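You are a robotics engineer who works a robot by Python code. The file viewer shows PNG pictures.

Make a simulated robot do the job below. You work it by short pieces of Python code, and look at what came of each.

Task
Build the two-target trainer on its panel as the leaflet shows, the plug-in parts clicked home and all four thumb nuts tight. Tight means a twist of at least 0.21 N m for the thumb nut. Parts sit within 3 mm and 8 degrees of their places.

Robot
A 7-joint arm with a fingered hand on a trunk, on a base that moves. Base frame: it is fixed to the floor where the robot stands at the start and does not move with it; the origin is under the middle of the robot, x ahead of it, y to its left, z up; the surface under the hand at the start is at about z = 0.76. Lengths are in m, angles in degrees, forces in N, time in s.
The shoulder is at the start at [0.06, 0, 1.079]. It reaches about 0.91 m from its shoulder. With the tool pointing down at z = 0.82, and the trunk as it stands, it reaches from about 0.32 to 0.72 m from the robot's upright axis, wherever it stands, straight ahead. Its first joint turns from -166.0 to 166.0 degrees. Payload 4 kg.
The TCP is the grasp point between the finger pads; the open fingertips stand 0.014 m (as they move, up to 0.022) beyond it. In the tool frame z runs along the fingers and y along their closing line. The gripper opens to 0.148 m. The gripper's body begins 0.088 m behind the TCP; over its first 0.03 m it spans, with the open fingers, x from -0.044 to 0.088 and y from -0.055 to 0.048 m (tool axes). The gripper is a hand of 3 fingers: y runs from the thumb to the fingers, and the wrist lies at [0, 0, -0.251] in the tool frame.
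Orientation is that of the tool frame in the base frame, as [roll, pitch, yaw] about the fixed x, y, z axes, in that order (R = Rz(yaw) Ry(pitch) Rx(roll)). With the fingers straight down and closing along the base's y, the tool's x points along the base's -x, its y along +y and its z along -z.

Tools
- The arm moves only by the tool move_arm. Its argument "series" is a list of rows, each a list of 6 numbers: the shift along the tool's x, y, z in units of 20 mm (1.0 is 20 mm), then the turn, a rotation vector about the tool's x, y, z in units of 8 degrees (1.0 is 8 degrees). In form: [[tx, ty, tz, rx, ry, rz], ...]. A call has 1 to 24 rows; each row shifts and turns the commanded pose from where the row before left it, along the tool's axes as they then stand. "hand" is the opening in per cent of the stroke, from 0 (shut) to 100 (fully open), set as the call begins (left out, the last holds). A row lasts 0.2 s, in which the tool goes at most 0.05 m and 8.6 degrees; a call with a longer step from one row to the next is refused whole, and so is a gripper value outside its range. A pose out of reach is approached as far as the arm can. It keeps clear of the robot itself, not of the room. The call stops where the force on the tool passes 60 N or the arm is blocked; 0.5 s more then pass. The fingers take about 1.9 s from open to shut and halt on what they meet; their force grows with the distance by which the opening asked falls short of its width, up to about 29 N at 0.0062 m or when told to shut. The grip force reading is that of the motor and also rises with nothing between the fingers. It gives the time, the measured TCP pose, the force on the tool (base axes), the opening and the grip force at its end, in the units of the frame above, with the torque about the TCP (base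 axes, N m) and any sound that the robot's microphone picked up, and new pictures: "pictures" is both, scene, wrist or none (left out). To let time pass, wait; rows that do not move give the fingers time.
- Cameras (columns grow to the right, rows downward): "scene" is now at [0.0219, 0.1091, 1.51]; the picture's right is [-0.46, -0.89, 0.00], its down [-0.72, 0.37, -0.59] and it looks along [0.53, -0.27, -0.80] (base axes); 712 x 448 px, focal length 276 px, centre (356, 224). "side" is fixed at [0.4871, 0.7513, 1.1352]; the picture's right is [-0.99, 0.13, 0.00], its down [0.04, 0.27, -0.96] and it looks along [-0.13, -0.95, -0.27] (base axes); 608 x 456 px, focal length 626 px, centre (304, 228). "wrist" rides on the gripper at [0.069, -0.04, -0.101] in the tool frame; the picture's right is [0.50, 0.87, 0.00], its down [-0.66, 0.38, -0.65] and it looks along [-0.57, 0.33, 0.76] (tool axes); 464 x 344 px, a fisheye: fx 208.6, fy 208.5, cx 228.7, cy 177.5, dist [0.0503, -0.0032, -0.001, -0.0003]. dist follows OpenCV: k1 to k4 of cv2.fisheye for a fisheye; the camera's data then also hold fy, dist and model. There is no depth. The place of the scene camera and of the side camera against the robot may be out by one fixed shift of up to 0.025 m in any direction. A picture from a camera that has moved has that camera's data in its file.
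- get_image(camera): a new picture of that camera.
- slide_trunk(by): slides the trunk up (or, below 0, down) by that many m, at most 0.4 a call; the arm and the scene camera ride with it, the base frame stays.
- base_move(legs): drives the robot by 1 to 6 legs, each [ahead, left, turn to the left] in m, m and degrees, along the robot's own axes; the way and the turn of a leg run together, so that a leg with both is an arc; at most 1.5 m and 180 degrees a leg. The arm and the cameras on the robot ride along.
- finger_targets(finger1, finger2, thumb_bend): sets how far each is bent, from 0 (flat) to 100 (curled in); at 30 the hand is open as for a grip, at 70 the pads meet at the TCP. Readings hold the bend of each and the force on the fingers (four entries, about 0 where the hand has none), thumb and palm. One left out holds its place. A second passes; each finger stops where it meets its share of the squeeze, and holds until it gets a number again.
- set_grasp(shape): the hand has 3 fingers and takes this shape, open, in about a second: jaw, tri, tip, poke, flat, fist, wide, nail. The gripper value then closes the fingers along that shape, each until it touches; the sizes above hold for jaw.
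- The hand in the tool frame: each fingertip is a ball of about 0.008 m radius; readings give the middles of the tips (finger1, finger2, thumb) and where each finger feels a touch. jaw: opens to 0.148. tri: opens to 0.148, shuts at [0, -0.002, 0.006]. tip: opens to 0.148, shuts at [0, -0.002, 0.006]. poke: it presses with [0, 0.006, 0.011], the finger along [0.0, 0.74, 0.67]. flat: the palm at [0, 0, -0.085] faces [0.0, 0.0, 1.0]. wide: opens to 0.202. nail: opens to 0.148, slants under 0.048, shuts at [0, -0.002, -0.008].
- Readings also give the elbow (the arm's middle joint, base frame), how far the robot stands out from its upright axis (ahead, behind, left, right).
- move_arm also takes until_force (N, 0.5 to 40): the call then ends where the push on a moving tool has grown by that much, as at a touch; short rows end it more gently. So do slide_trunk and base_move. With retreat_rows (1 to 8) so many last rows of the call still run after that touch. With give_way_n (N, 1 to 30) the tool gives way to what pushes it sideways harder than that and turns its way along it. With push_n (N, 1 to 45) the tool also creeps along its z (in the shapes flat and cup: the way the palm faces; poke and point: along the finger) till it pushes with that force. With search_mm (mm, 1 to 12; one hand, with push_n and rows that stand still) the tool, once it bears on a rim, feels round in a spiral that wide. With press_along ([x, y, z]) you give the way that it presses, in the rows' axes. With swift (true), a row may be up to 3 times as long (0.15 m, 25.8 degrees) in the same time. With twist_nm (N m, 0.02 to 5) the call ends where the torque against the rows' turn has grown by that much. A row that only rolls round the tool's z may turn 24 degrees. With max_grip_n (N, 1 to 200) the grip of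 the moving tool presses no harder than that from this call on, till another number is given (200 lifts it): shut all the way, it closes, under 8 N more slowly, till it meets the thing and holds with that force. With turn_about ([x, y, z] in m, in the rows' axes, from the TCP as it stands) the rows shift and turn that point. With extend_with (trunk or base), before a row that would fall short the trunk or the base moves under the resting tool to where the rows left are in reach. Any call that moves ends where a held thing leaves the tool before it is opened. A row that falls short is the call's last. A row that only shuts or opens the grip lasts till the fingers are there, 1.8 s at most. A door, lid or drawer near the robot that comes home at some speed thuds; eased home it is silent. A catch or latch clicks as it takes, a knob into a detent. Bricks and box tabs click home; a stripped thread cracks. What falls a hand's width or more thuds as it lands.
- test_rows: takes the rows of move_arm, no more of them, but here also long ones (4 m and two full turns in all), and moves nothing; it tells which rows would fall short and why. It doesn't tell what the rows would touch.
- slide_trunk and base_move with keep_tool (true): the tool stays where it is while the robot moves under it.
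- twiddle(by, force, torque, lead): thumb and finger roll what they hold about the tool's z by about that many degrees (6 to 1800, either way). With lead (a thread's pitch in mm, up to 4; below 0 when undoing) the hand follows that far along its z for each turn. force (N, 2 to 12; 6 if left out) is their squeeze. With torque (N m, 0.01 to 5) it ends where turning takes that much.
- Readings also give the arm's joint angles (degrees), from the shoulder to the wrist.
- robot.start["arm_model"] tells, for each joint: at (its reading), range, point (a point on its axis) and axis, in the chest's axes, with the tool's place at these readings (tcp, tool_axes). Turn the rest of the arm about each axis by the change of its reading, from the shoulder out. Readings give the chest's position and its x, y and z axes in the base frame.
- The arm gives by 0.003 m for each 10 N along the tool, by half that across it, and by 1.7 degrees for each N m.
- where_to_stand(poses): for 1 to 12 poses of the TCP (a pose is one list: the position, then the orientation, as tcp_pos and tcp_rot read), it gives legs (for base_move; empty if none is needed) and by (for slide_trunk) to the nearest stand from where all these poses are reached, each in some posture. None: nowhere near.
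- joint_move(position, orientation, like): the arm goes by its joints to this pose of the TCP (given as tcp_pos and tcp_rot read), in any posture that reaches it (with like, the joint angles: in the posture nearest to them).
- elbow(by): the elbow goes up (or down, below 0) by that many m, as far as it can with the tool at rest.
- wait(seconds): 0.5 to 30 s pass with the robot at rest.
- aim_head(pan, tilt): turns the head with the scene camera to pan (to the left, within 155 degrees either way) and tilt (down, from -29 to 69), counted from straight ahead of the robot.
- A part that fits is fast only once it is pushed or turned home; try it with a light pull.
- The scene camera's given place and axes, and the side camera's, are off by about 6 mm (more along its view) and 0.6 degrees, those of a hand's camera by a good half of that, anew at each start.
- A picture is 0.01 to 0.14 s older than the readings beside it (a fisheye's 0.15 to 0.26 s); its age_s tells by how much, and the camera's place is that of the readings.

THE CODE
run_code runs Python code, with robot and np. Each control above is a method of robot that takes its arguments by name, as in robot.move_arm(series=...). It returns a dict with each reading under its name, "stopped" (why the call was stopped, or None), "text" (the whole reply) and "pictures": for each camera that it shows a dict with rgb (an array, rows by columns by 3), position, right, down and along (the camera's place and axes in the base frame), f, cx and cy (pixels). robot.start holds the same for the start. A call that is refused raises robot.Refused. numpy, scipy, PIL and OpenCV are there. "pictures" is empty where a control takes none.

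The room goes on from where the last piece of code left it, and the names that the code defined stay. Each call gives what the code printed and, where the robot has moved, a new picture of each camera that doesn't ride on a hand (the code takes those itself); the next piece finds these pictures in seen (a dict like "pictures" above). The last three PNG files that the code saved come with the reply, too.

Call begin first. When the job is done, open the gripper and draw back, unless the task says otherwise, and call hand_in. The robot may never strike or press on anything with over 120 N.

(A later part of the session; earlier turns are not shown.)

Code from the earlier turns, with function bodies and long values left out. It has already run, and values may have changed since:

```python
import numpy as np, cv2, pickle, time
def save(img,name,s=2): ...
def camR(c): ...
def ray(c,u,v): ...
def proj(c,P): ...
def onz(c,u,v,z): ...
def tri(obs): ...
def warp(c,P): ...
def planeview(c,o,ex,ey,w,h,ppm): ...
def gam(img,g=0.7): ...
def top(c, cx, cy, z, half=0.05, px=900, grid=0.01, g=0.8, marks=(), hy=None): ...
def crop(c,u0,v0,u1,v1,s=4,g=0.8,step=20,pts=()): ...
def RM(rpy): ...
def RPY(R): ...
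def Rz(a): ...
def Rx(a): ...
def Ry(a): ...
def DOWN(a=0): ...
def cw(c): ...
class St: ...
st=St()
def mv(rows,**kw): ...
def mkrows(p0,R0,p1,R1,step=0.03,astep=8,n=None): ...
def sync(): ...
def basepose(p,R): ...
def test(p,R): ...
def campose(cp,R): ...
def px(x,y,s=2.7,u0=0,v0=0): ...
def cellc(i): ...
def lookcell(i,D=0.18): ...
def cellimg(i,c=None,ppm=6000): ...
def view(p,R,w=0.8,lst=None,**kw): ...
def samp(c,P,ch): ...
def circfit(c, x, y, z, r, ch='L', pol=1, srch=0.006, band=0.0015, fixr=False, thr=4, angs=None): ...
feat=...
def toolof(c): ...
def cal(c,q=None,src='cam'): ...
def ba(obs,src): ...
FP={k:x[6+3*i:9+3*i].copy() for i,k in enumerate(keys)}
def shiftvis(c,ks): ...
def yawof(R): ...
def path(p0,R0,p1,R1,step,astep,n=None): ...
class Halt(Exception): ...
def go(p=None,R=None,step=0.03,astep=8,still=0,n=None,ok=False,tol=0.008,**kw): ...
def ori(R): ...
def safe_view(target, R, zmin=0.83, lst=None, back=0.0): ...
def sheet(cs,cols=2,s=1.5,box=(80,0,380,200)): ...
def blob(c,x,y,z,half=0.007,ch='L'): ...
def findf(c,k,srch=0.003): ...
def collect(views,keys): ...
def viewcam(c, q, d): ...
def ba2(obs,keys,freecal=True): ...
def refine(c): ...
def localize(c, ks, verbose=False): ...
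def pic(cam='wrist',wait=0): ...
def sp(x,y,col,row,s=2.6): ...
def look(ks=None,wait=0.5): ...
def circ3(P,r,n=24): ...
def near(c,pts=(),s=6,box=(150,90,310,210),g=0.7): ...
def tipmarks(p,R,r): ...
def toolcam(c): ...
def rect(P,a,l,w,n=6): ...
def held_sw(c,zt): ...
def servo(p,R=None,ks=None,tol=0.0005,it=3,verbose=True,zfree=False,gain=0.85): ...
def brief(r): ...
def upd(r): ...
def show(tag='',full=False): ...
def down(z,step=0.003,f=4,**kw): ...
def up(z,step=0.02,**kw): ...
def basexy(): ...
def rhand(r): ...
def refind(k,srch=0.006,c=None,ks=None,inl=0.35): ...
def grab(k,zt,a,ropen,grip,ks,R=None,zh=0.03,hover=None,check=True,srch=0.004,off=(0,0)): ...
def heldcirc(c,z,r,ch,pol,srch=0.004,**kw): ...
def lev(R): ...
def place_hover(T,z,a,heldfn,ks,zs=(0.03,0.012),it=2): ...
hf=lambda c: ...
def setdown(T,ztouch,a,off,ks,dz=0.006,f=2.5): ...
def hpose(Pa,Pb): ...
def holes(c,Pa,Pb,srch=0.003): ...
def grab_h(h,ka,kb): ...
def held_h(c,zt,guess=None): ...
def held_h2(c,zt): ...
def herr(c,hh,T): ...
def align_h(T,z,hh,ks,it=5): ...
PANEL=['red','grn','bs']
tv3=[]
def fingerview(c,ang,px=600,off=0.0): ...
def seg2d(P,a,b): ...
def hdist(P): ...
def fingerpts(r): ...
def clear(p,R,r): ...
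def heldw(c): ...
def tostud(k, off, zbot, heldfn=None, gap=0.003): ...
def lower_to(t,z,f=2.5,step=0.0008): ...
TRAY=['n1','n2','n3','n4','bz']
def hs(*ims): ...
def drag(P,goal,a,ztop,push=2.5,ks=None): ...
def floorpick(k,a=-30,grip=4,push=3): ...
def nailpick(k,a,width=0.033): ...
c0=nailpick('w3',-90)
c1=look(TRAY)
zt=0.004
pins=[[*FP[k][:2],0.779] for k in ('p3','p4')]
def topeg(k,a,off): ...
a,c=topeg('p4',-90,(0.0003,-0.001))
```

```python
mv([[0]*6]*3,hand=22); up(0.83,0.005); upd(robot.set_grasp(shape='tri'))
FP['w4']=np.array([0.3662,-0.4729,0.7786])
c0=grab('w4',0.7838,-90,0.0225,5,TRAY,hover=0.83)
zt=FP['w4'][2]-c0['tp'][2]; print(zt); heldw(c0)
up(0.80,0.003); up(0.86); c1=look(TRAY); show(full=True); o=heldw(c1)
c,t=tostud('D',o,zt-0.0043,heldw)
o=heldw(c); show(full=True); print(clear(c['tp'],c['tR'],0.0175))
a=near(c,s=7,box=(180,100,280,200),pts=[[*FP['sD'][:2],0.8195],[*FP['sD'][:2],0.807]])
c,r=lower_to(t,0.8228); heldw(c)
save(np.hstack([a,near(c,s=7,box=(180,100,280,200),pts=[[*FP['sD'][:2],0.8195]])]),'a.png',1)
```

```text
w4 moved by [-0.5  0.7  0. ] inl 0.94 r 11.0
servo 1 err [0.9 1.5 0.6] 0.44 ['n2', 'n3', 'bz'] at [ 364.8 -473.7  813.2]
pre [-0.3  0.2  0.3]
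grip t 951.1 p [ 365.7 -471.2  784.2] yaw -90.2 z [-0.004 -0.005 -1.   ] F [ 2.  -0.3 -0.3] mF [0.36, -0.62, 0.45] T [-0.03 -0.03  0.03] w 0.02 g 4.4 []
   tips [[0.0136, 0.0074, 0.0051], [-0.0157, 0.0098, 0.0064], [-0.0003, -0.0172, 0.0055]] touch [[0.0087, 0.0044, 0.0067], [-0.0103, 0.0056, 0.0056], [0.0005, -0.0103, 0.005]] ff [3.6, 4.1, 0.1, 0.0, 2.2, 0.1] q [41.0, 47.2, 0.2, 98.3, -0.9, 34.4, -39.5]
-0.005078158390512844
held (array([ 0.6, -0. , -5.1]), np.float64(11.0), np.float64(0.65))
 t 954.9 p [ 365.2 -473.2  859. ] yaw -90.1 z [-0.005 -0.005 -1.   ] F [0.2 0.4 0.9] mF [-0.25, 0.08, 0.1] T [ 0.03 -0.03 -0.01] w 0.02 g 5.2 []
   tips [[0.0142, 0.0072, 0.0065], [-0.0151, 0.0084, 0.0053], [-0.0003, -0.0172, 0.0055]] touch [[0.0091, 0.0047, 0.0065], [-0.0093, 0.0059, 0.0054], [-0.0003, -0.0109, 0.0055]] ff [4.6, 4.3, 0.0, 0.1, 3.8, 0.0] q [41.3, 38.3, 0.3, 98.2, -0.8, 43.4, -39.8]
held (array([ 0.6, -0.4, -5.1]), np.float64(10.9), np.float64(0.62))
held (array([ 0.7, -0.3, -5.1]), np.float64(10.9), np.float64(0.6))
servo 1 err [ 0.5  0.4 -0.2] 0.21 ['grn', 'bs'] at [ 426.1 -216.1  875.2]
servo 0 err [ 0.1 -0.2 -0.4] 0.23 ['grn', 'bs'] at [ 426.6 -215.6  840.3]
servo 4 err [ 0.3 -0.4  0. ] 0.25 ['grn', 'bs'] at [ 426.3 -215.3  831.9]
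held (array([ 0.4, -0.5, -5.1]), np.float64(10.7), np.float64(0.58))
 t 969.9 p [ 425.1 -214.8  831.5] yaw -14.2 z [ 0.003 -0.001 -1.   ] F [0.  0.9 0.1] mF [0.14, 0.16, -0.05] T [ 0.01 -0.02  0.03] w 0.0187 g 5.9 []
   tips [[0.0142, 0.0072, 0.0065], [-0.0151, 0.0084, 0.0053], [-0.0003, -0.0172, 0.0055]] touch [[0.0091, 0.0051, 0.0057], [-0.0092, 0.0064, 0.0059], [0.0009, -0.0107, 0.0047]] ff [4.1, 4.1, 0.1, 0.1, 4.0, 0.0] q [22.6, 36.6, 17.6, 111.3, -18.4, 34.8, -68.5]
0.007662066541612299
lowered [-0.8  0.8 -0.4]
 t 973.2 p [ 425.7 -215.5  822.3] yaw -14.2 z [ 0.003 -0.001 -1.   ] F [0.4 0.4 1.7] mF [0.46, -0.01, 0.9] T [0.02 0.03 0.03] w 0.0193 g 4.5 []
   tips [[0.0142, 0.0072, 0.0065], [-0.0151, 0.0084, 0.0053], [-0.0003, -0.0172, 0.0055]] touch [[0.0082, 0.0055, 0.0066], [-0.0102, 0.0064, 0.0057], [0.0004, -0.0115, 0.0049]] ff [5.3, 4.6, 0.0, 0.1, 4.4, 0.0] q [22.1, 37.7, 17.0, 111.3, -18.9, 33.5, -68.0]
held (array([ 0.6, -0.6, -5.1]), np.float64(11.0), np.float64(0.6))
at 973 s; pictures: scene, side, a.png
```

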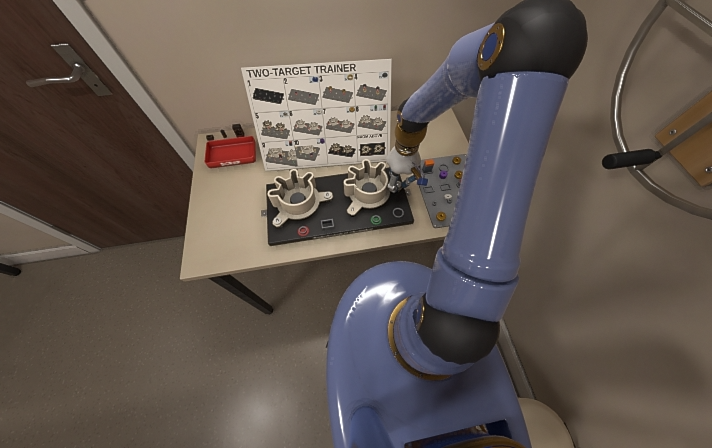

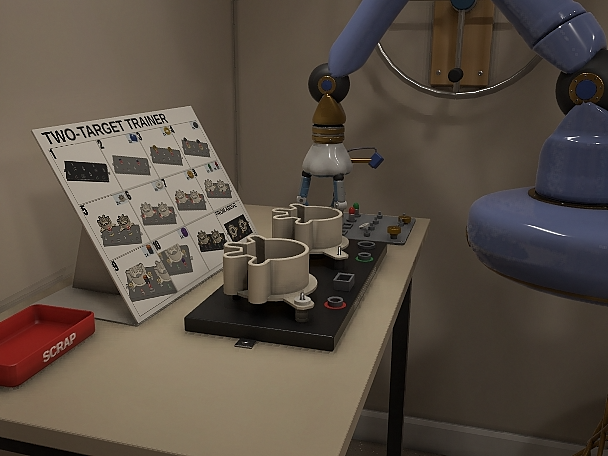

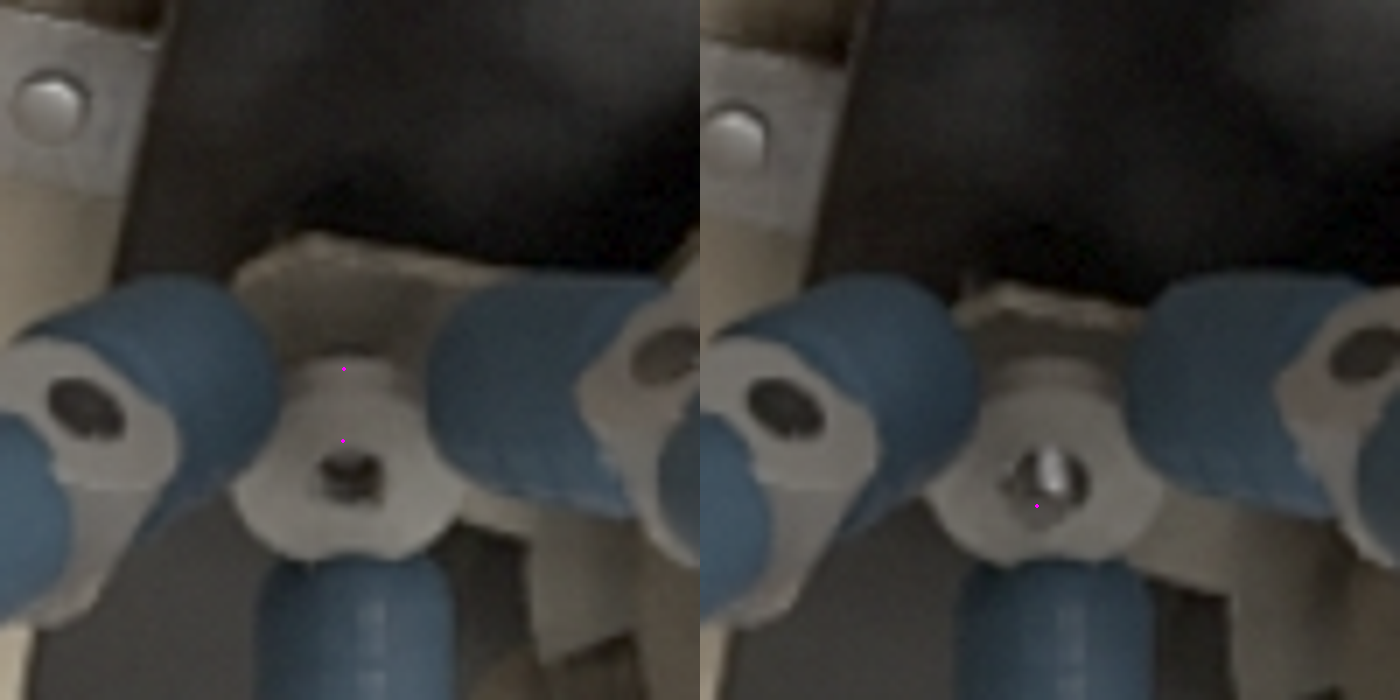

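```python
mv([[0]*6]*2,hand=rhand(0.0205)); r=go([st.cp[0],st.cp[1],0.88],step=0.006,until_force=4); c=look(PANEL); f=circfit(c,*FP['sD'][:2],0.811,0.0111,'L',1,srch=0.002,thr=2); print(f,FP['sD'])
a=near(c,s=7,box=(180,70,280,170))
up(0.90); go([0.386,-0.33,0.90],DOWN(-30)); go([0.386,-0.372,0.83],hand=0,max_grip_n=6)
t=np.array([0.386,-0.372,0.797]); go(t,step=0.008); c=servo(t,DOWN(-30),TRAY,it=1)
r=down(0.784,0.0007,f=2); c=look(TRAY); print(c['tp']); st.cp=c['tp'].copy()
r=go([0.393,-0.369,st.cp[2]],step=0.001,push_n=1.5,still=3,ok=True); show(); sync()
up(0.83,0.006); mv([[0]*6],hand=rhand(0.03)); c=look(TRAY)
FP['w2']=np.array([0.388,-0.370,0.7706]); feat['w2']=(FP['w2'],0.011,'L',1)
save(hs(a,top(c,0.385,-0.365,0.7706,0.05,700,0.01)),'a.png',1); refind('w2',0.012,c=c)
```

```text
{'P': array([ 0.4275, -0.2156,  0.811 ]), 'r': np.float64(0.011132917121206369), 'inl': np.float64(0.8055555555555556), 'uv': array([228.0948, 125.7567])} [ 0.4273 -0.2162  0.8022]
servo 1 err [ 0.7 -0.3  0.2] 0.46 ['n1', 'n3'] at [ 385.3 -371.7  796.8]
TOUCH t 985.9 p [ 386.4 -372.3  793. ] yaw -30.1 z [-0.002 -0.007 -1.   ] F [1.3 0.  1.6] mF None T [ 0.01 -0.01  0.02] w 0.0001 g 3.3 ["stopped in row 9: the force on the tool changed by as much as was asked; the commanded pose now lies on the row's line, as far along as the tool got"]
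   tips [[0.0056, 0.0026, 0.0076], [-0.007, 0.0028, 0.0068], [0.0003, -0.0078, 0.0075]] touch None ff [0.0, 0.1, 0.1, 0.0, 0.1, 0.0] q [38.0, 42.4, 11.0, 108.0, -15.3, 30.8, -76.2]
[ 0.3871 -0.372   0.7926]
 t 988.9 p [ 392.1 -368.2  791. ] yaw -30.1 z [-0.002 -0.007 -1.   ] F [-0.3  1.1  2.9] mF [0.4, -0.01, 0.78] T [ 0.   -0.01 -0.01] w 0.0001 g 4.2 []
w2 moved by [-5.4 -1.8  0. ] inl 0.53 r 10.9
at 992 s; pictures: scene, side, a.png
```

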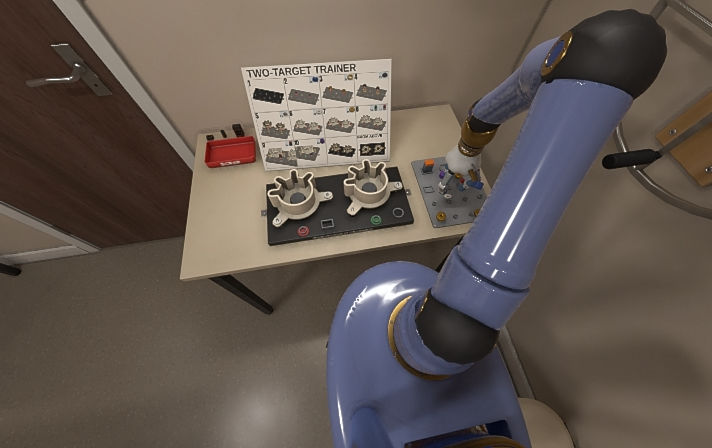

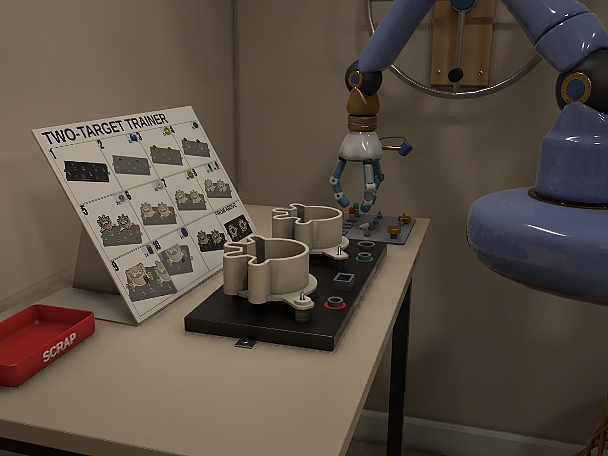

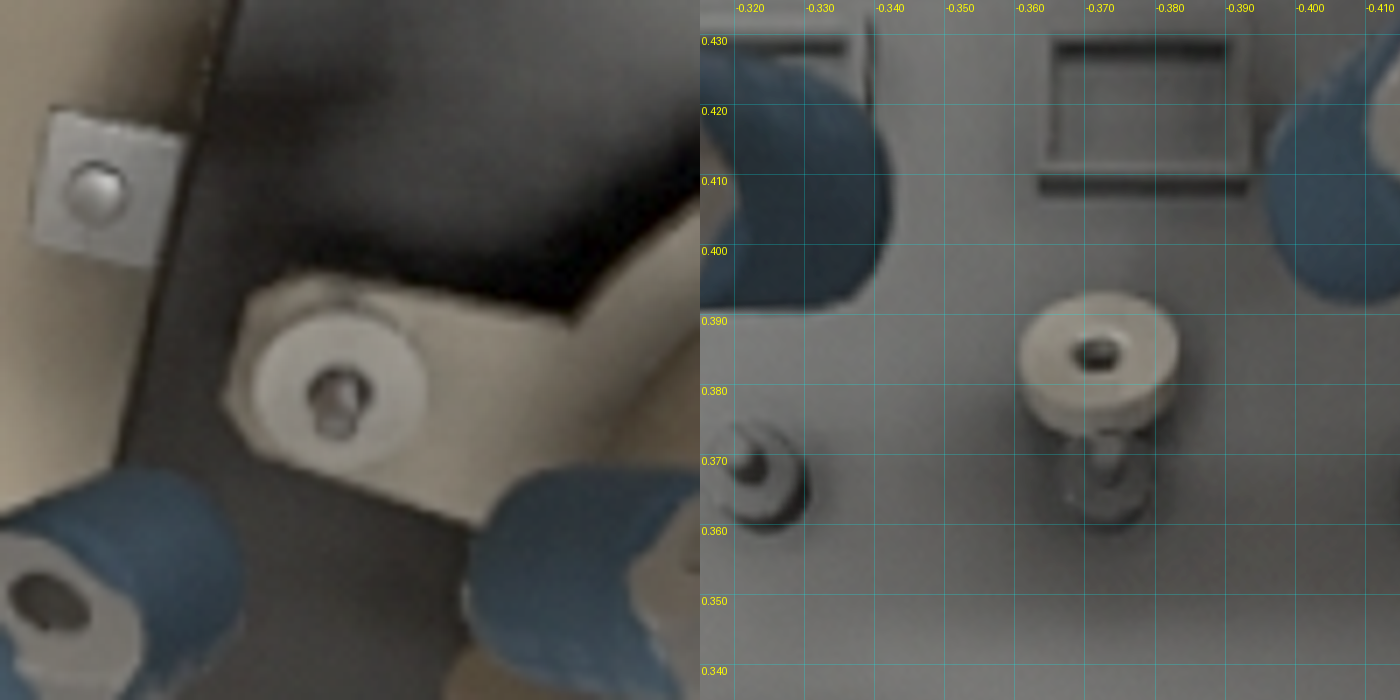

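```python
mv([[0]*6],hand=0,max_grip_n=6)
t=np.array([0.386,-0.372,0.797]); go(t,step=0.008); c=servo(t,DOWN(-30),TRAY,it=1)
r=down(0.784,0.001,f=3); c=look(TRAY); print(c['tp']); st.cp=c['tp'].copy(); a=near(c,s=6,box=(180,100,280,200))
r=go([0.393,-0.368,st.cp[2]],step=0.001,push_n=3,still=3,ok=True); show(); sync()
up(0.83,0.006); mv([[0]*6],hand=rhand(0.03)); c=look(TRAY)
FP['w2']=np.array([0.388,-0.370,0.7706])
save(hs(a,top(c,0.385,-0.365,0.7706,0.05,700,0.01)),'a.png',1); refind('w2',0.012,c=c)
```

```text
servo 1 err [ 0.6  0.3 -0.3] 0.44 ['n1', 'n3'] at [ 385.4 -372.3  797.3]
TOUCH t 999.5 p [ 386.7 -373.   793.1] yaw -30.1 z [-0.002 -0.007 -1.   ] F [ 0.4 -0.8  0.4] mF None T [0.   0.   0.02] w 0.0004 g 3.7 ["stopped in row 7: the force on the tool changed by as much as was asked; the commanded pose now lies on the row's line, as far along as the tool got"]
   tips [[0.0063, 0.004, 0.0074], [-0.0066, 0.0036, 0.0066], [0.0002, -0.0072, 0.0065]] touch None ff [0.1, 0.1, 0.0, 0.1, 0.0, 0.0] q [38.3, 42.4, 11.1, 108.0, -15.4, 30.9, -76.3]
[ 0.3858 -0.3734  0.793 ]
 t 1002.7 p [ 392.4 -367.6  789.2] yaw -30.1 z [-0.002 -0.007 -1.   ] F [ 0.5 -1.   1.2] mF [0.48, -0.08, 2.12] T [0.01 0.02 0.  ] w 0.0004 g 5.3 []
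w2 moved by [-6.7 -1.1  0. ] inl 0.47 r 10.8
at 1006 s; pictures: scene, side, a.png
```

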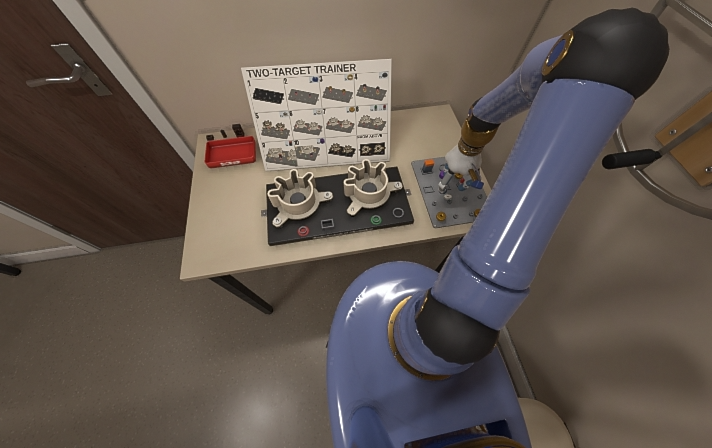

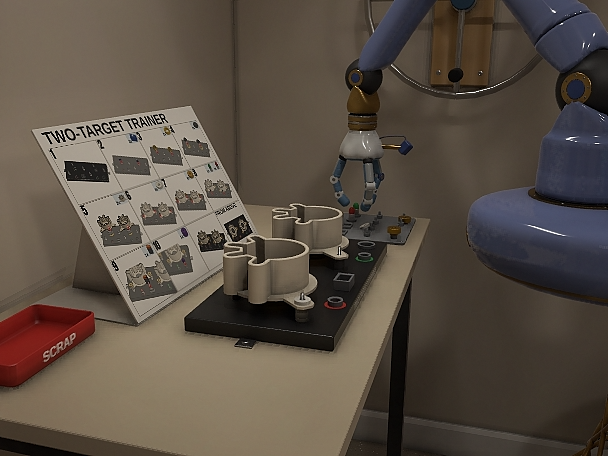

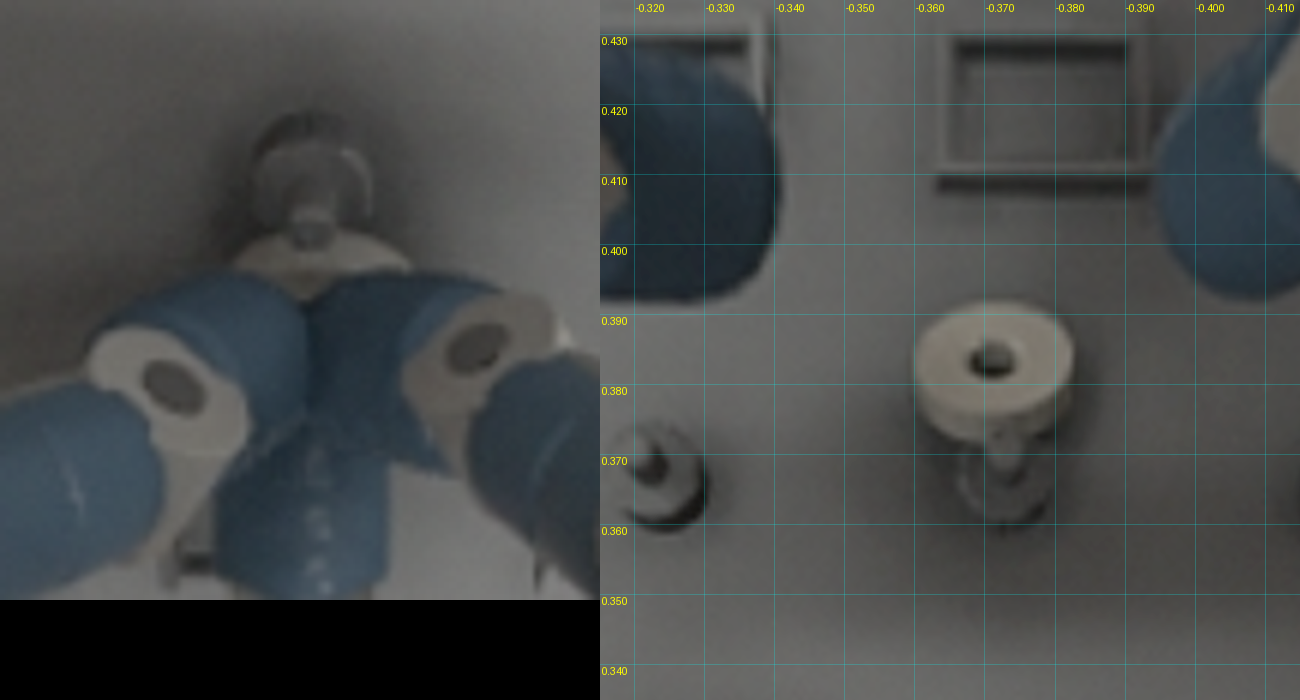

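```python
go([0.3895,-0.399,0.83],DOWN(0),hand=0,max_grip_n=6)
t=np.array([0.3895,-0.399,0.80]); go(t,step=0.008); c=servo(t,DOWN(0),TRAY,it=1)
r=down(0.7835,0.002,f=3); t[2]=0.7835; c=servo(t,DOWN(0),TRAY,it=1)
r=go([0.3895,-0.371,0.7835],step=0.0015,until_force=4,ok=True); show(); 
go(st.cp+[0,-0.003,0]); up(0.83,0.006); mv([[0]*6],hand=rhand(0.03)); go([0.385,-0.35,0.83],DOWN(-30)); c=look(TRAY)
save(top(c,0.385,-0.355,0.7706,0.05,700,0.01),'a.png',1); FP['w2']=np.array([0.38,-0.352,0.7706]); refind('w2',0.012,c=c)
```

```text
servo 1 err [ 0.1 -0.1 -0.5] 0.21 ['n1', 'n3', 'bz'] at [ 389.4 -398.9  800.5]
servo 0 err [ 0.4 -0.3  0.3] 0.23 ['n1', 'n3', 'bz'] at [ 389.1 -398.7  783.2]
 t 1016.1 p [ 389.9 -383.2  783.3] yaw -0.1 z [-0.005  0.    -1.   ] F [1.2 0.2 0.8] mF None T [-0.04 -0.01 -0.03] w 0.0 g 5.8 ["stopped in row 12: the force on the tool changed by as much as was asked; the commanded pose now lies on the row's line, as far along as the tool got"]
w2 moved by [  5.7 -10.7   0. ] inl 1.0 r 11.0
at 1022 s; pictures: scene, side, a.png
```

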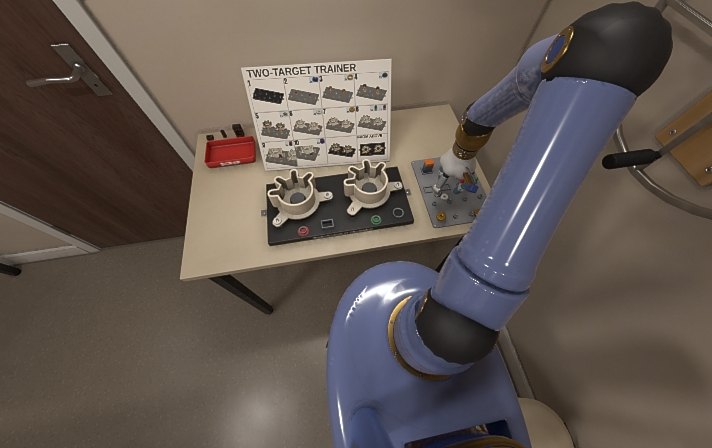

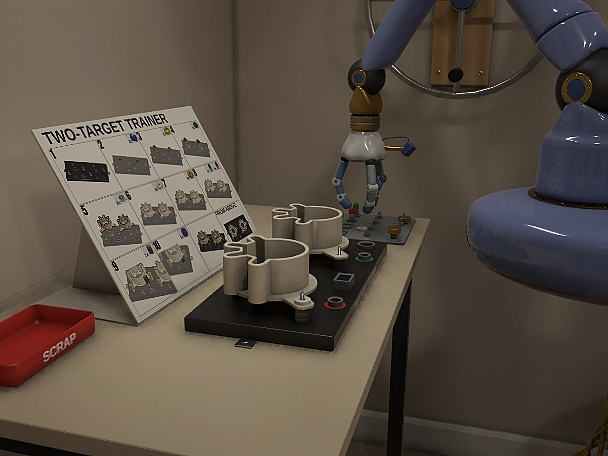

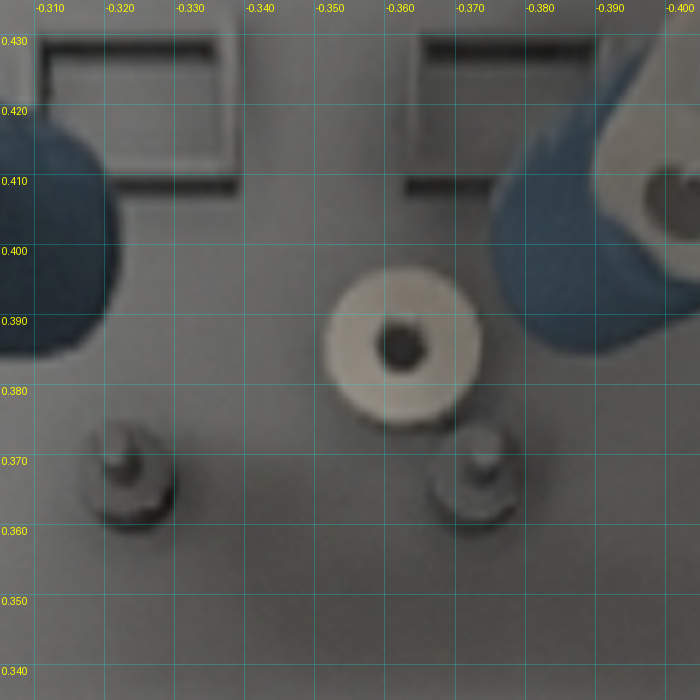

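```python
P=FP['w2'].copy(); drag([P[0],P[1]],[0.3825,-0.3445],-90,0.7706)
mv([[0]*6],hand=rhand(0.03)); go([0.384,-0.348,0.83],DOWN(-90)); c=look(TRAY)
FP['w2'][:2]=[0.384,-0.348]; refind('w2',0.010,c=c)
save(top(c,0.385,-0.348,0.7706,0.06,600,0.01,marks=sum([tipmarks(FP['w2'],DOWN(-90),r_) for r_ in (0.023,0.033,0.044)],[])),'b.png',1)
assert np.linalg.norm(FP['w2'][:2]-[0.383,-0.348])<0.004
c0=nailpick('w2',-90); zt=FP['w2'][2]-c0['tp'][2]; print(zt,c0['tp']); o=heldw(c0)
st.cp=c0['tp'].copy()
r=go(st.cp+[0,0,0.008],step=0.004,ok=True); c1=look(TRAY); show(full=True); heldw(c1)
save(np.hstack([near(st.cpre,s=5,box=(180,120,280,220)),near(c0,s=5,box=(180,120,280,220)),near(c1,s=5,box=(180,120,280,220))]),'a.png',1)
```

```text
servo 1 err [ 0.2 -0.2  0.1] 0.21 ['n1', 'n2', 'n3'] at [ 385.5 -362.4  792.5]
TOUCH t 1028.9 p [ 387.2 -360.2  787.2] yaw -89.9 z [ 0.002  0.    -1.   ] F [-0.4  0.4  1.5] mF None T [0.03 0.   0.02] w 0.0 g 6.4 ["stopped in row 9: the force on the tool changed by as much as was asked; the commanded pose now lies on the row's line, as far along as the tool got"]
   tips [[0.0074, 0.0032, 0.006], [-0.0058, 0.0035, 0.0068], [0.0, -0.0057, 0.0062]] touch None ff [0.0, 0.1, 0.0, 0.0, 0.1, 0.0] q [27.3, 42.2, -1.3, 109.2, 1.9, 28.5, -29.7]
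[ 0.3864 -0.3612  0.7869]
 t 1032.9 p [ 382.2 -343.7  786.8] yaw -89.9 z [ 0.003  0.    -1.   ] F [0.1 0.  1.1] mF [0.05, 0.02, 2.74] T [ 0.03  0.03 -0.01] w 0.0 g 6.3 []
w2 moved by [-1.3  0.3  0. ] inl 1.0 r 11.0
 t 1043.0 p [ 382.5 -347.5  828.7] yaw -89.9 z [ 0.002  0.    -1.   ] F [0.4 0.3 0.4] mF [-0.05, 0.04, -0.04] T [-0.03  0.03  0.01] w 0.0332 g 0.1 []
   tips [[0.0218, 0.0121, -0.0082], [-0.0207, 0.0116, -0.008], [-0.0003, -0.0257, -0.0076]] touch None ff [0.0, 0.0, 0.0, 0.1, 0.0, 0.0] q [25.7, 35.3, -1.6, 111.8, 1.8, 32.7, -28.3]
servo 1 err [-0.6 -0.2 -0. ] 0.15 ['n1', 'bz', 'w2'] at [ 383.3 -347.5  800. ]
servo 1 err [0.2 0.8 0. ] 0.21 ['n1', 'bz', 'w2'] at [ 382.5 -348.5  783. ]
servo 2 err [ 0.   0.7 -0.1] 0.13 ['n1', 'n2', 'bz', 'w2'] at [ 382.6 -348.4  773.6]
 t 1054.6 p [ 384.  -348.7  766.7] yaw -89.9 z [ 0.002  0.    -1.   ] F [ 0.6  0.3 -0.1] mF [-0.11, -0.1, -0.15] T [ 0.02  0.03 -0.01] w 0.0334 g 0.0 []
   tips [[0.0218, 0.0121, -0.0082], [-0.0207, 0.0116, -0.008], [-0.0003, -0.0257, -0.0076]] touch None ff [0.0, 0.1, 0.1, 0.1, 0.0, 0.0] q [26.1, 44.1, -1.2, 110.6, 2.0, 25.1, -28.5]
 t 1057.2 p [ 383.8 -348.7  767. ] yaw -89.9 z [ 0.002  0.    -1.   ] F [-0.3  0.2  2.9] mF [-0.19, 0.0, 3.18] T [ 0.06  0.05 -0.01] w 0.0174 g 4.9 []
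   tips [[0.0144, 0.0086, -0.0087], [-0.0127, 0.007, -0.0086], [-0.0005, -0.0185, -0.0083]] touch [[0.0102, 0.0043, -0.0023], [-0.0084, 0.004, -0.0024], [0.0002, -0.0126, -0.0022]] ff [4.0, 5.2, 0.0, 0.0, 4.9, 0.0] q [26.0, 44.1, -1.2, 110.6, 2.0, 25.1, -28.4]
0.003476204846561637 [ 0.383  -0.3486  0.7671]
held (array([-1.5, -2. ,  3.5]), np.float64(11.0), np.float64(0.43))
 t 1059.0 p [ 384.3 -347.5  775.6] yaw -89.9 z [ 0.002  0.    -1.   ] F [0.4 0.8 0.3] mF [0.21, 0.07, 0.02] T [-0.01  0.01 -0.01] w 0.0173 g 4.7 []
   tips [[0.0144, 0.0086, -0.0087], [-0.0127, 0.007, -0.0086], [-0.0008, -0.0178, -0.0082]] touch [[0.0106, 0.0044, -0.0013], [-0.0082, 0.0036, -0.0014], [-0.0003, -0.013, -0.0006]] ff [3.7, 3.8, 0.0, 0.0, 3.5, 0.0] q [25.9, 42.9, -1.2, 111.0, 2.0, 25.9, -28.4]
held (array([-1.8, -2.1,  3.5]), np.float64(10.9), np.float64(0.46))
at 1059 s; pictures: scene, side, b.png, a.png
```

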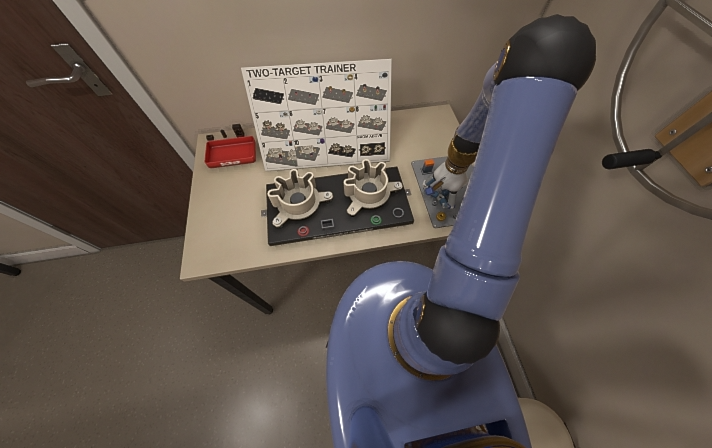

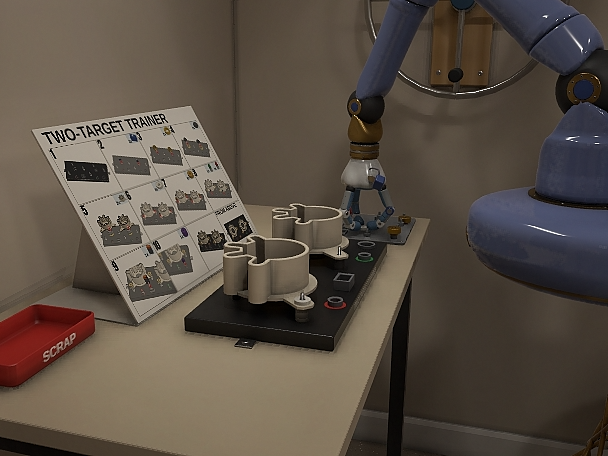

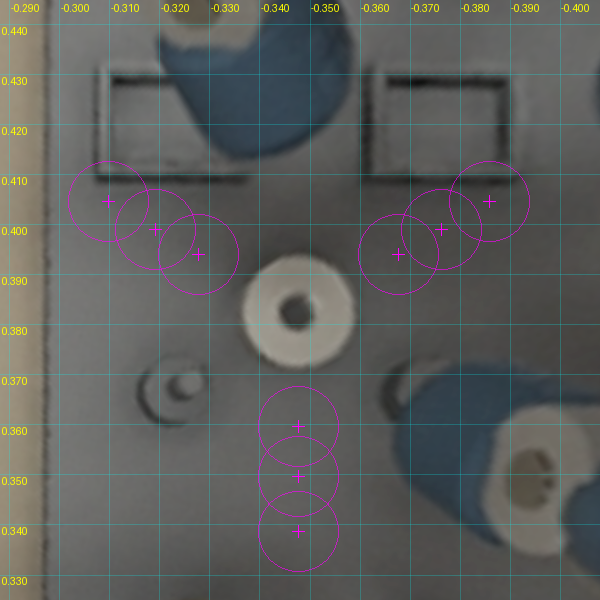

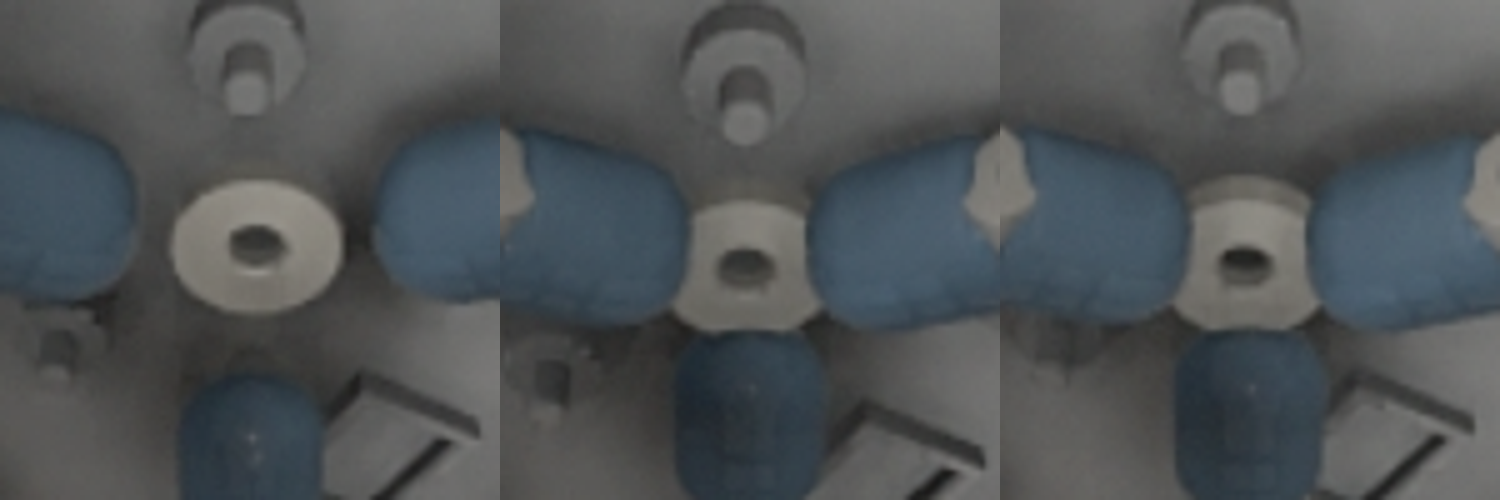

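```python
r=go(st.cp+[0,0,0.016],step=0.005,ok=True)
FP['p2'][:2]=(FP['p1'][:2]*2+FP['p4'][:2])/3; print(FP['p2'])
a,c=topeg('p2',-90,(-0.0016,-0.002)); heldw(c)
save(np.hstack([a,near(c,s=6,box=(180,120,280,220),pts=[[*FP['p2'][:2],0.7797]])]),'a.png',1)
```

```text
[ 0.3666 -0.373   0.7745]
servo 0 err [ 0.  -0.2  0.2] 0.17 ['n1', 'n2'] at [ 368.6 -374.4  783.3]
[ 0.0415  1.3445 -7.107 ]
 t 1066.7 p [ 369.9 -372.2  776.3] yaw -89.9 z [ 0.002  0.    -1.   ] F [ 0.2 -0.5  0.7] mF [-0.19, -0.21, 1.05] T [-0.03  0.03  0.04] w 0.017 g 5.2 []
   tips [[0.0141, 0.0077, -0.0072], [-0.0129, 0.0059, -0.0078], [-0.0008, -0.0178, -0.0082]] touch [[0.0106, 0.0026, -0.002], [-0.0081, 0.0038, -0.0008], [0.0009, -0.0131, -0.0009]] ff [3.6, 3.9, 0.0, 0.0, 4.6, 0.1] q [30.1, 42.8, -0.9, 111.1, 1.5, 26.0, -31.9]
held (array([-1.7, -2.4,  3.5]), np.float64(11.0), np.float64(0.46))
at 1067 s; pictures: scene, side, a.png
```

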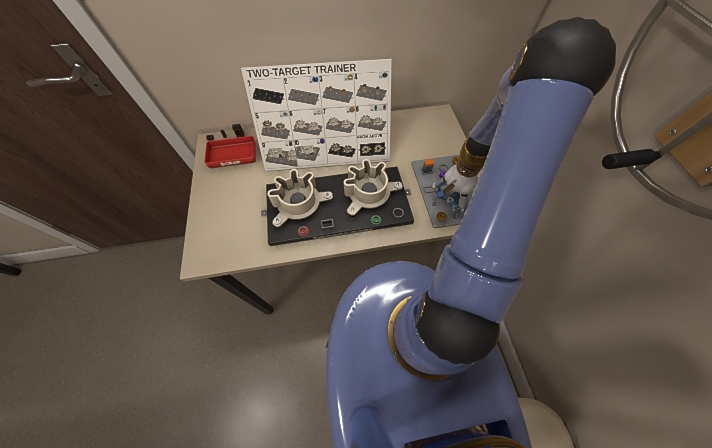

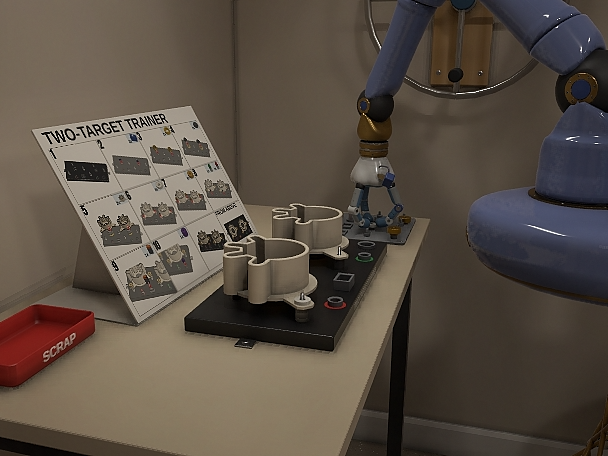

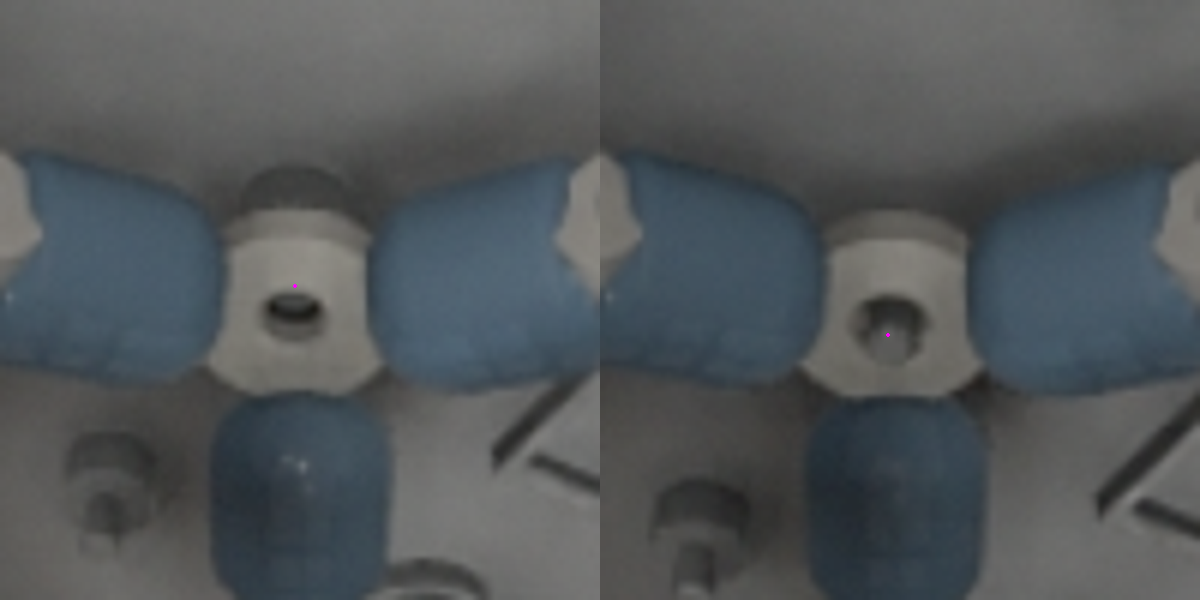

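```python
mv([[0]*6]*3,hand=22); up(0.83,0.005); upd(robot.set_grasp(shape='tri'))
FP['w2']=np.array([0.3666,-0.373,0.7786])
c0=grab('w2',0.7838,-30,0.0225,5,TRAY,hover=0.83)
zt=FP['w2'][2]-c0['tp'][2]; print(zt); heldw(c0)
up(0.80,0.003); up(0.86); c1=look(TRAY); show(full=True); o=heldw(c1)
c,t=tostud('C',o,zt-0.0043,heldw)
o=heldw(c); show(full=True); print(clear(c['tp'],c['tR'],0.0175))
a=near(c,s=7,box=(180,100,280,200),pts=[[*FP['sC'][:2],0.8195],[*FP['sC'][:2],0.807]])
c,r=lower_to(t,0.8228); heldw(c)
save(np.hstack([a,near(c,s=7,box=(180,100,280,200),pts=[[*FP['sC'][:2],0.8195]])]),'a.png',1)
```

```text
w2 moved by [-0.2  0.8  0. ] inl 0.88 r 11.0
servo 1 err [0.6 0.3 0.4] 0.46 ['n1', 'n3'] at [ 365.8 -372.5  813.4]
pre [-0.3  1.4 -1. ]
servo 1 err [ 0.5 -0.5  0.2] 0.5 ['n1', 'n3'] at [ 365.9 -371.7  783.6]
grip t 1082.2 p [ 365.4 -371.5  783.9] yaw -30.5 z [ 0.001  0.002 -1.   ] F [ 0.3 -1.9  0.2] mF [-0.32, -0.24, 0.11] T [ 0.01  0.   -0.01] w 0.0164 g 3.5 []
   tips [[0.0139, 0.0079, 0.0061], [-0.0158, 0.0083, 0.0063], [-0.0006, -0.0174, 0.0058]] touch [[0.0096, 0.005, 0.0062], [-0.01, 0.0059, 0.0061], [0.001, -0.0113, 0.006]] ff [3.0, 4.0, 0.0, 0.1, 4.5, 0.0] q [40.2, 42.0, 11.4, 112.0, -16.6, 27.5, -76.2]
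-0.004893933362959957
held (array([ 0.9,  0.2, -4.9]), np.float64(11.0), np.float64(0.68))
 t 1085.8 p [ 366.2 -371.9  860.3] yaw -30.5 z [ 0.001  0.002 -1.   ] F [-0.1  0.6  0.6] mF [-0.29, -0.07, -0.05] T [ 0.01  0.01 -0.02] w 0.0163 g 3.6 []
   tips [[0.0139, 0.0079, 0.0061], [-0.0158, 0.0083, 0.0063], [-0.0006, -0.0174, 0.0058]] touch [[0.0088, 0.005, 0.0068], [-0.0104, 0.0069, 0.0055], [0.0004, -0.011, 0.0055]] ff [3.4, 3.9, 0.1, 0.0, 4.0, 0.0] q [43.4, 32.1, 15.3, 112.2, -13.3, 37.3, -79.0]
held (array([ 0.8,  0.2, -4.9]), np.float64(11.1), np.float64(0.44))
held (array([ 1. ,  0.6, -4.9]), np.float64(10.7), np.float64(0.61))
servo 0 err [-0.4 -0.  -0.6] 0.45 ['grn', 'bs'] at [365.1 -66.  875.6]
servo 1 err [ 0.1 -0.2  0.2] 0.44 ['red', 'grn', 'bs'] at [364.5 -65.9 839.5]
servo 4 err [-0.2  0.3  0.3] 0.48 ['red', 'grn', 'bs'] at [364.8 -66.3 831.4]
held (array([ 0.6,  0.5, -4.9]), np.float64(10.9), np.float64(0.68))
 t 1100.4 p [365.7 -66.5 832.9] yaw -1.9 z [-0.003  0.007 -1.   ] F [ 0.3 -0.2 -0.1] mF [0.57, -0.19, 0.08] T [-0.01 -0.    0.  ] w 0.0162 g 3.8 []
   tips [[0.0138, 0.0083, 0.0057], [-0.0149, 0.0095, 0.0057], [-0.0002, -0.0157, 0.0058]] touch [[0.0091, 0.0053, 0.006], [-0.0097, 0.0061, 0.0053], [0.0006, -0.0095, 0.0064]] ff [3.4, 4.2, 0.0, 0.1, 3.9, 0.1] q [6.7, 31.8, 22.8, 123.2, -23.8, 29.4, -53.7]
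0.00876992342126667
lowered [ 0.2 -0.6  0.6]
 t 1103.4 p [364.9 -67.1 822.8] yaw -1.9 z [-0.003  0.007 -1.   ] F [-0.6 -0.5  0.2] mF [0.12, -0.27, 0.09] T [ 0.02 -0.    0.03] w 0.0162 g 3.2 []
   tips [[0.0138, 0.0083, 0.0057], [-0.0156, 0.009, 0.0073], [-0.0002, -0.0157, 0.0058]] touch [[0.0089, 0.0055, 0.0056], [-0.0107, 0.0056, 0.0076], [0.0001, -0.0102, 0.0059]] ff [3.2, 4.3, 0.0, 0.1, 4.0, 0.0] q [6.0, 32.9, 22.0, 123.2, -24.6, 28.2, -53.0]
held (array([ 0.5,  0.6, -4.9]), np.float64(10.9), np.float64(0.64))
at 1103 s; pictures: scene, side, a.png
```

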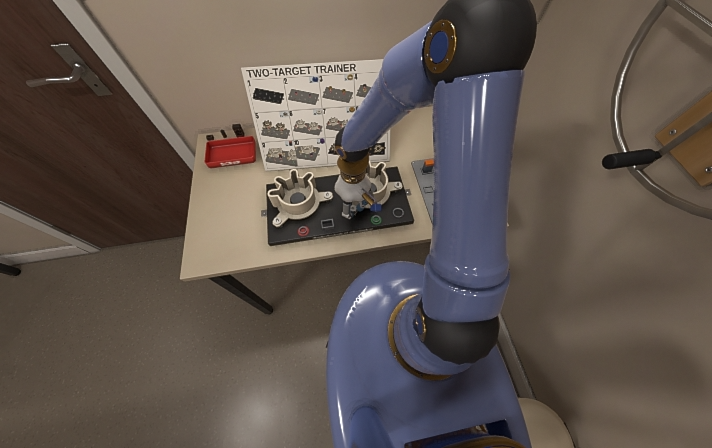

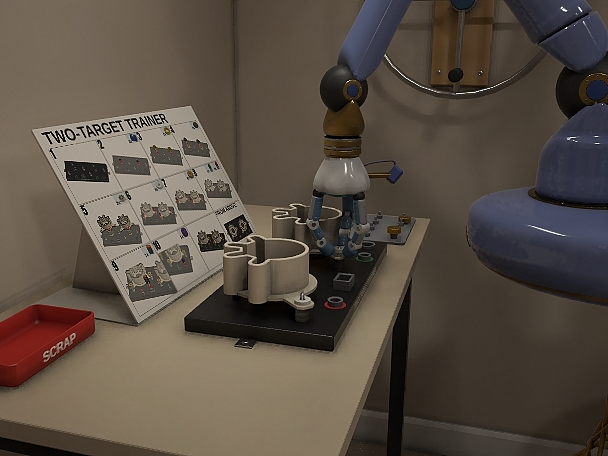

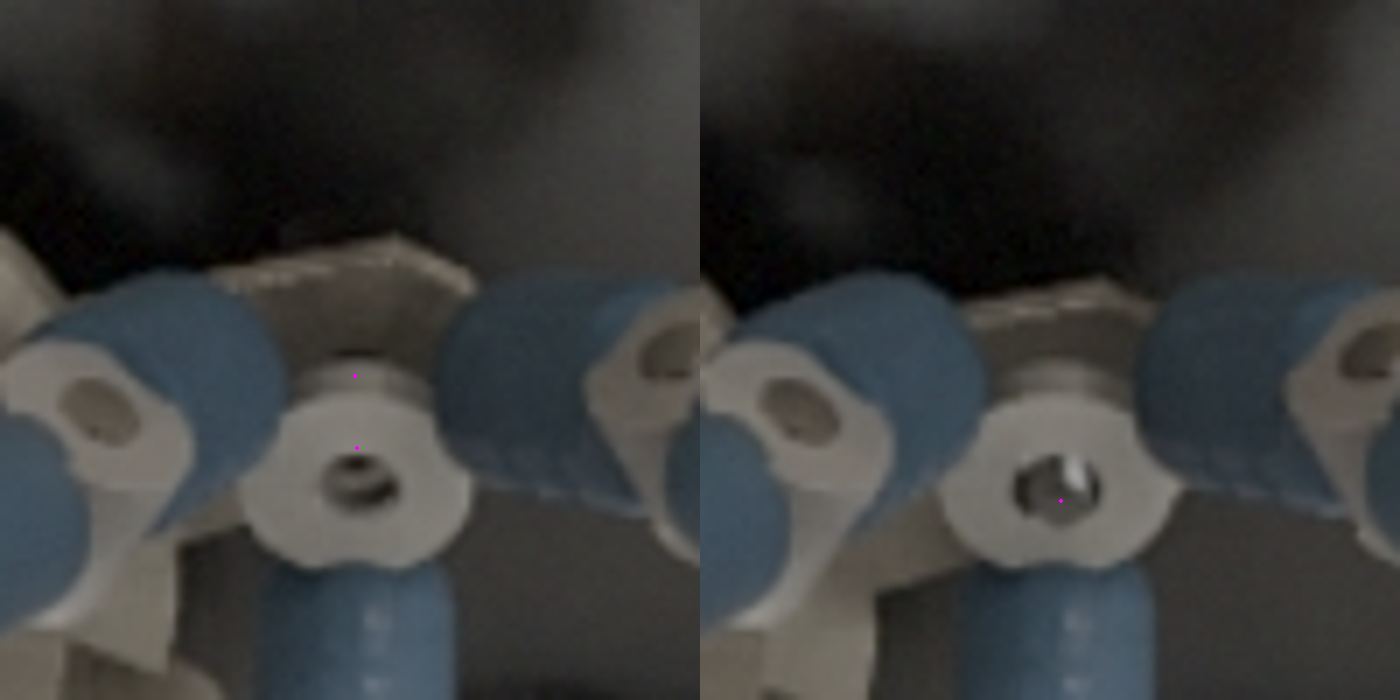

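```python
r=mv([[0]*6]*2,hand=rhand(0.0205))
show('rel')
go([st.cp[0],st.cp[1],0.88],step=0.006,until_force=4)
show('up')
c=look(PANEL)
try:
    print(circfit(c,*FP['sC'][:2],0.811,0.0111,'L',1,srch=0.002,thr=2))
except Exception as e: print('err',e)
save(top(c,FP['sC'][0],FP['sC'][1],0.811,0.03,600,0.01),'a.png',1)
save(c['rgb'],'b.png',2)
```

```text
rel t 1104.9 p [364.9 -67.1 822.7] yaw -1.9 z [-0.003  0.007 -1.   ] F [ 0.3 -0.7  0.9] mF [-0.15, 0.04, 0.41] T [0.01 0.01 0.  ] w 0.0236 g 0.2 []
up t 1107.7 p [366.2 -67.7 880. ] yaw -1.9 z [-0.003  0.007 -1.   ] F [-0.2  0.2 -0.3] mF None T [-0.01 -0.    0.  ] w 0.0249 g 0.0 []
{'P': array([ 0.3658, -0.0644,  0.811 ]), 'r': np.float64(0.011371893041229101), 'inl': np.float64(0.6944444444444444), 'uv': array([232.6046, 125.5652])}
at 1108 s; pictures: scene, side, a.png, b.png
```

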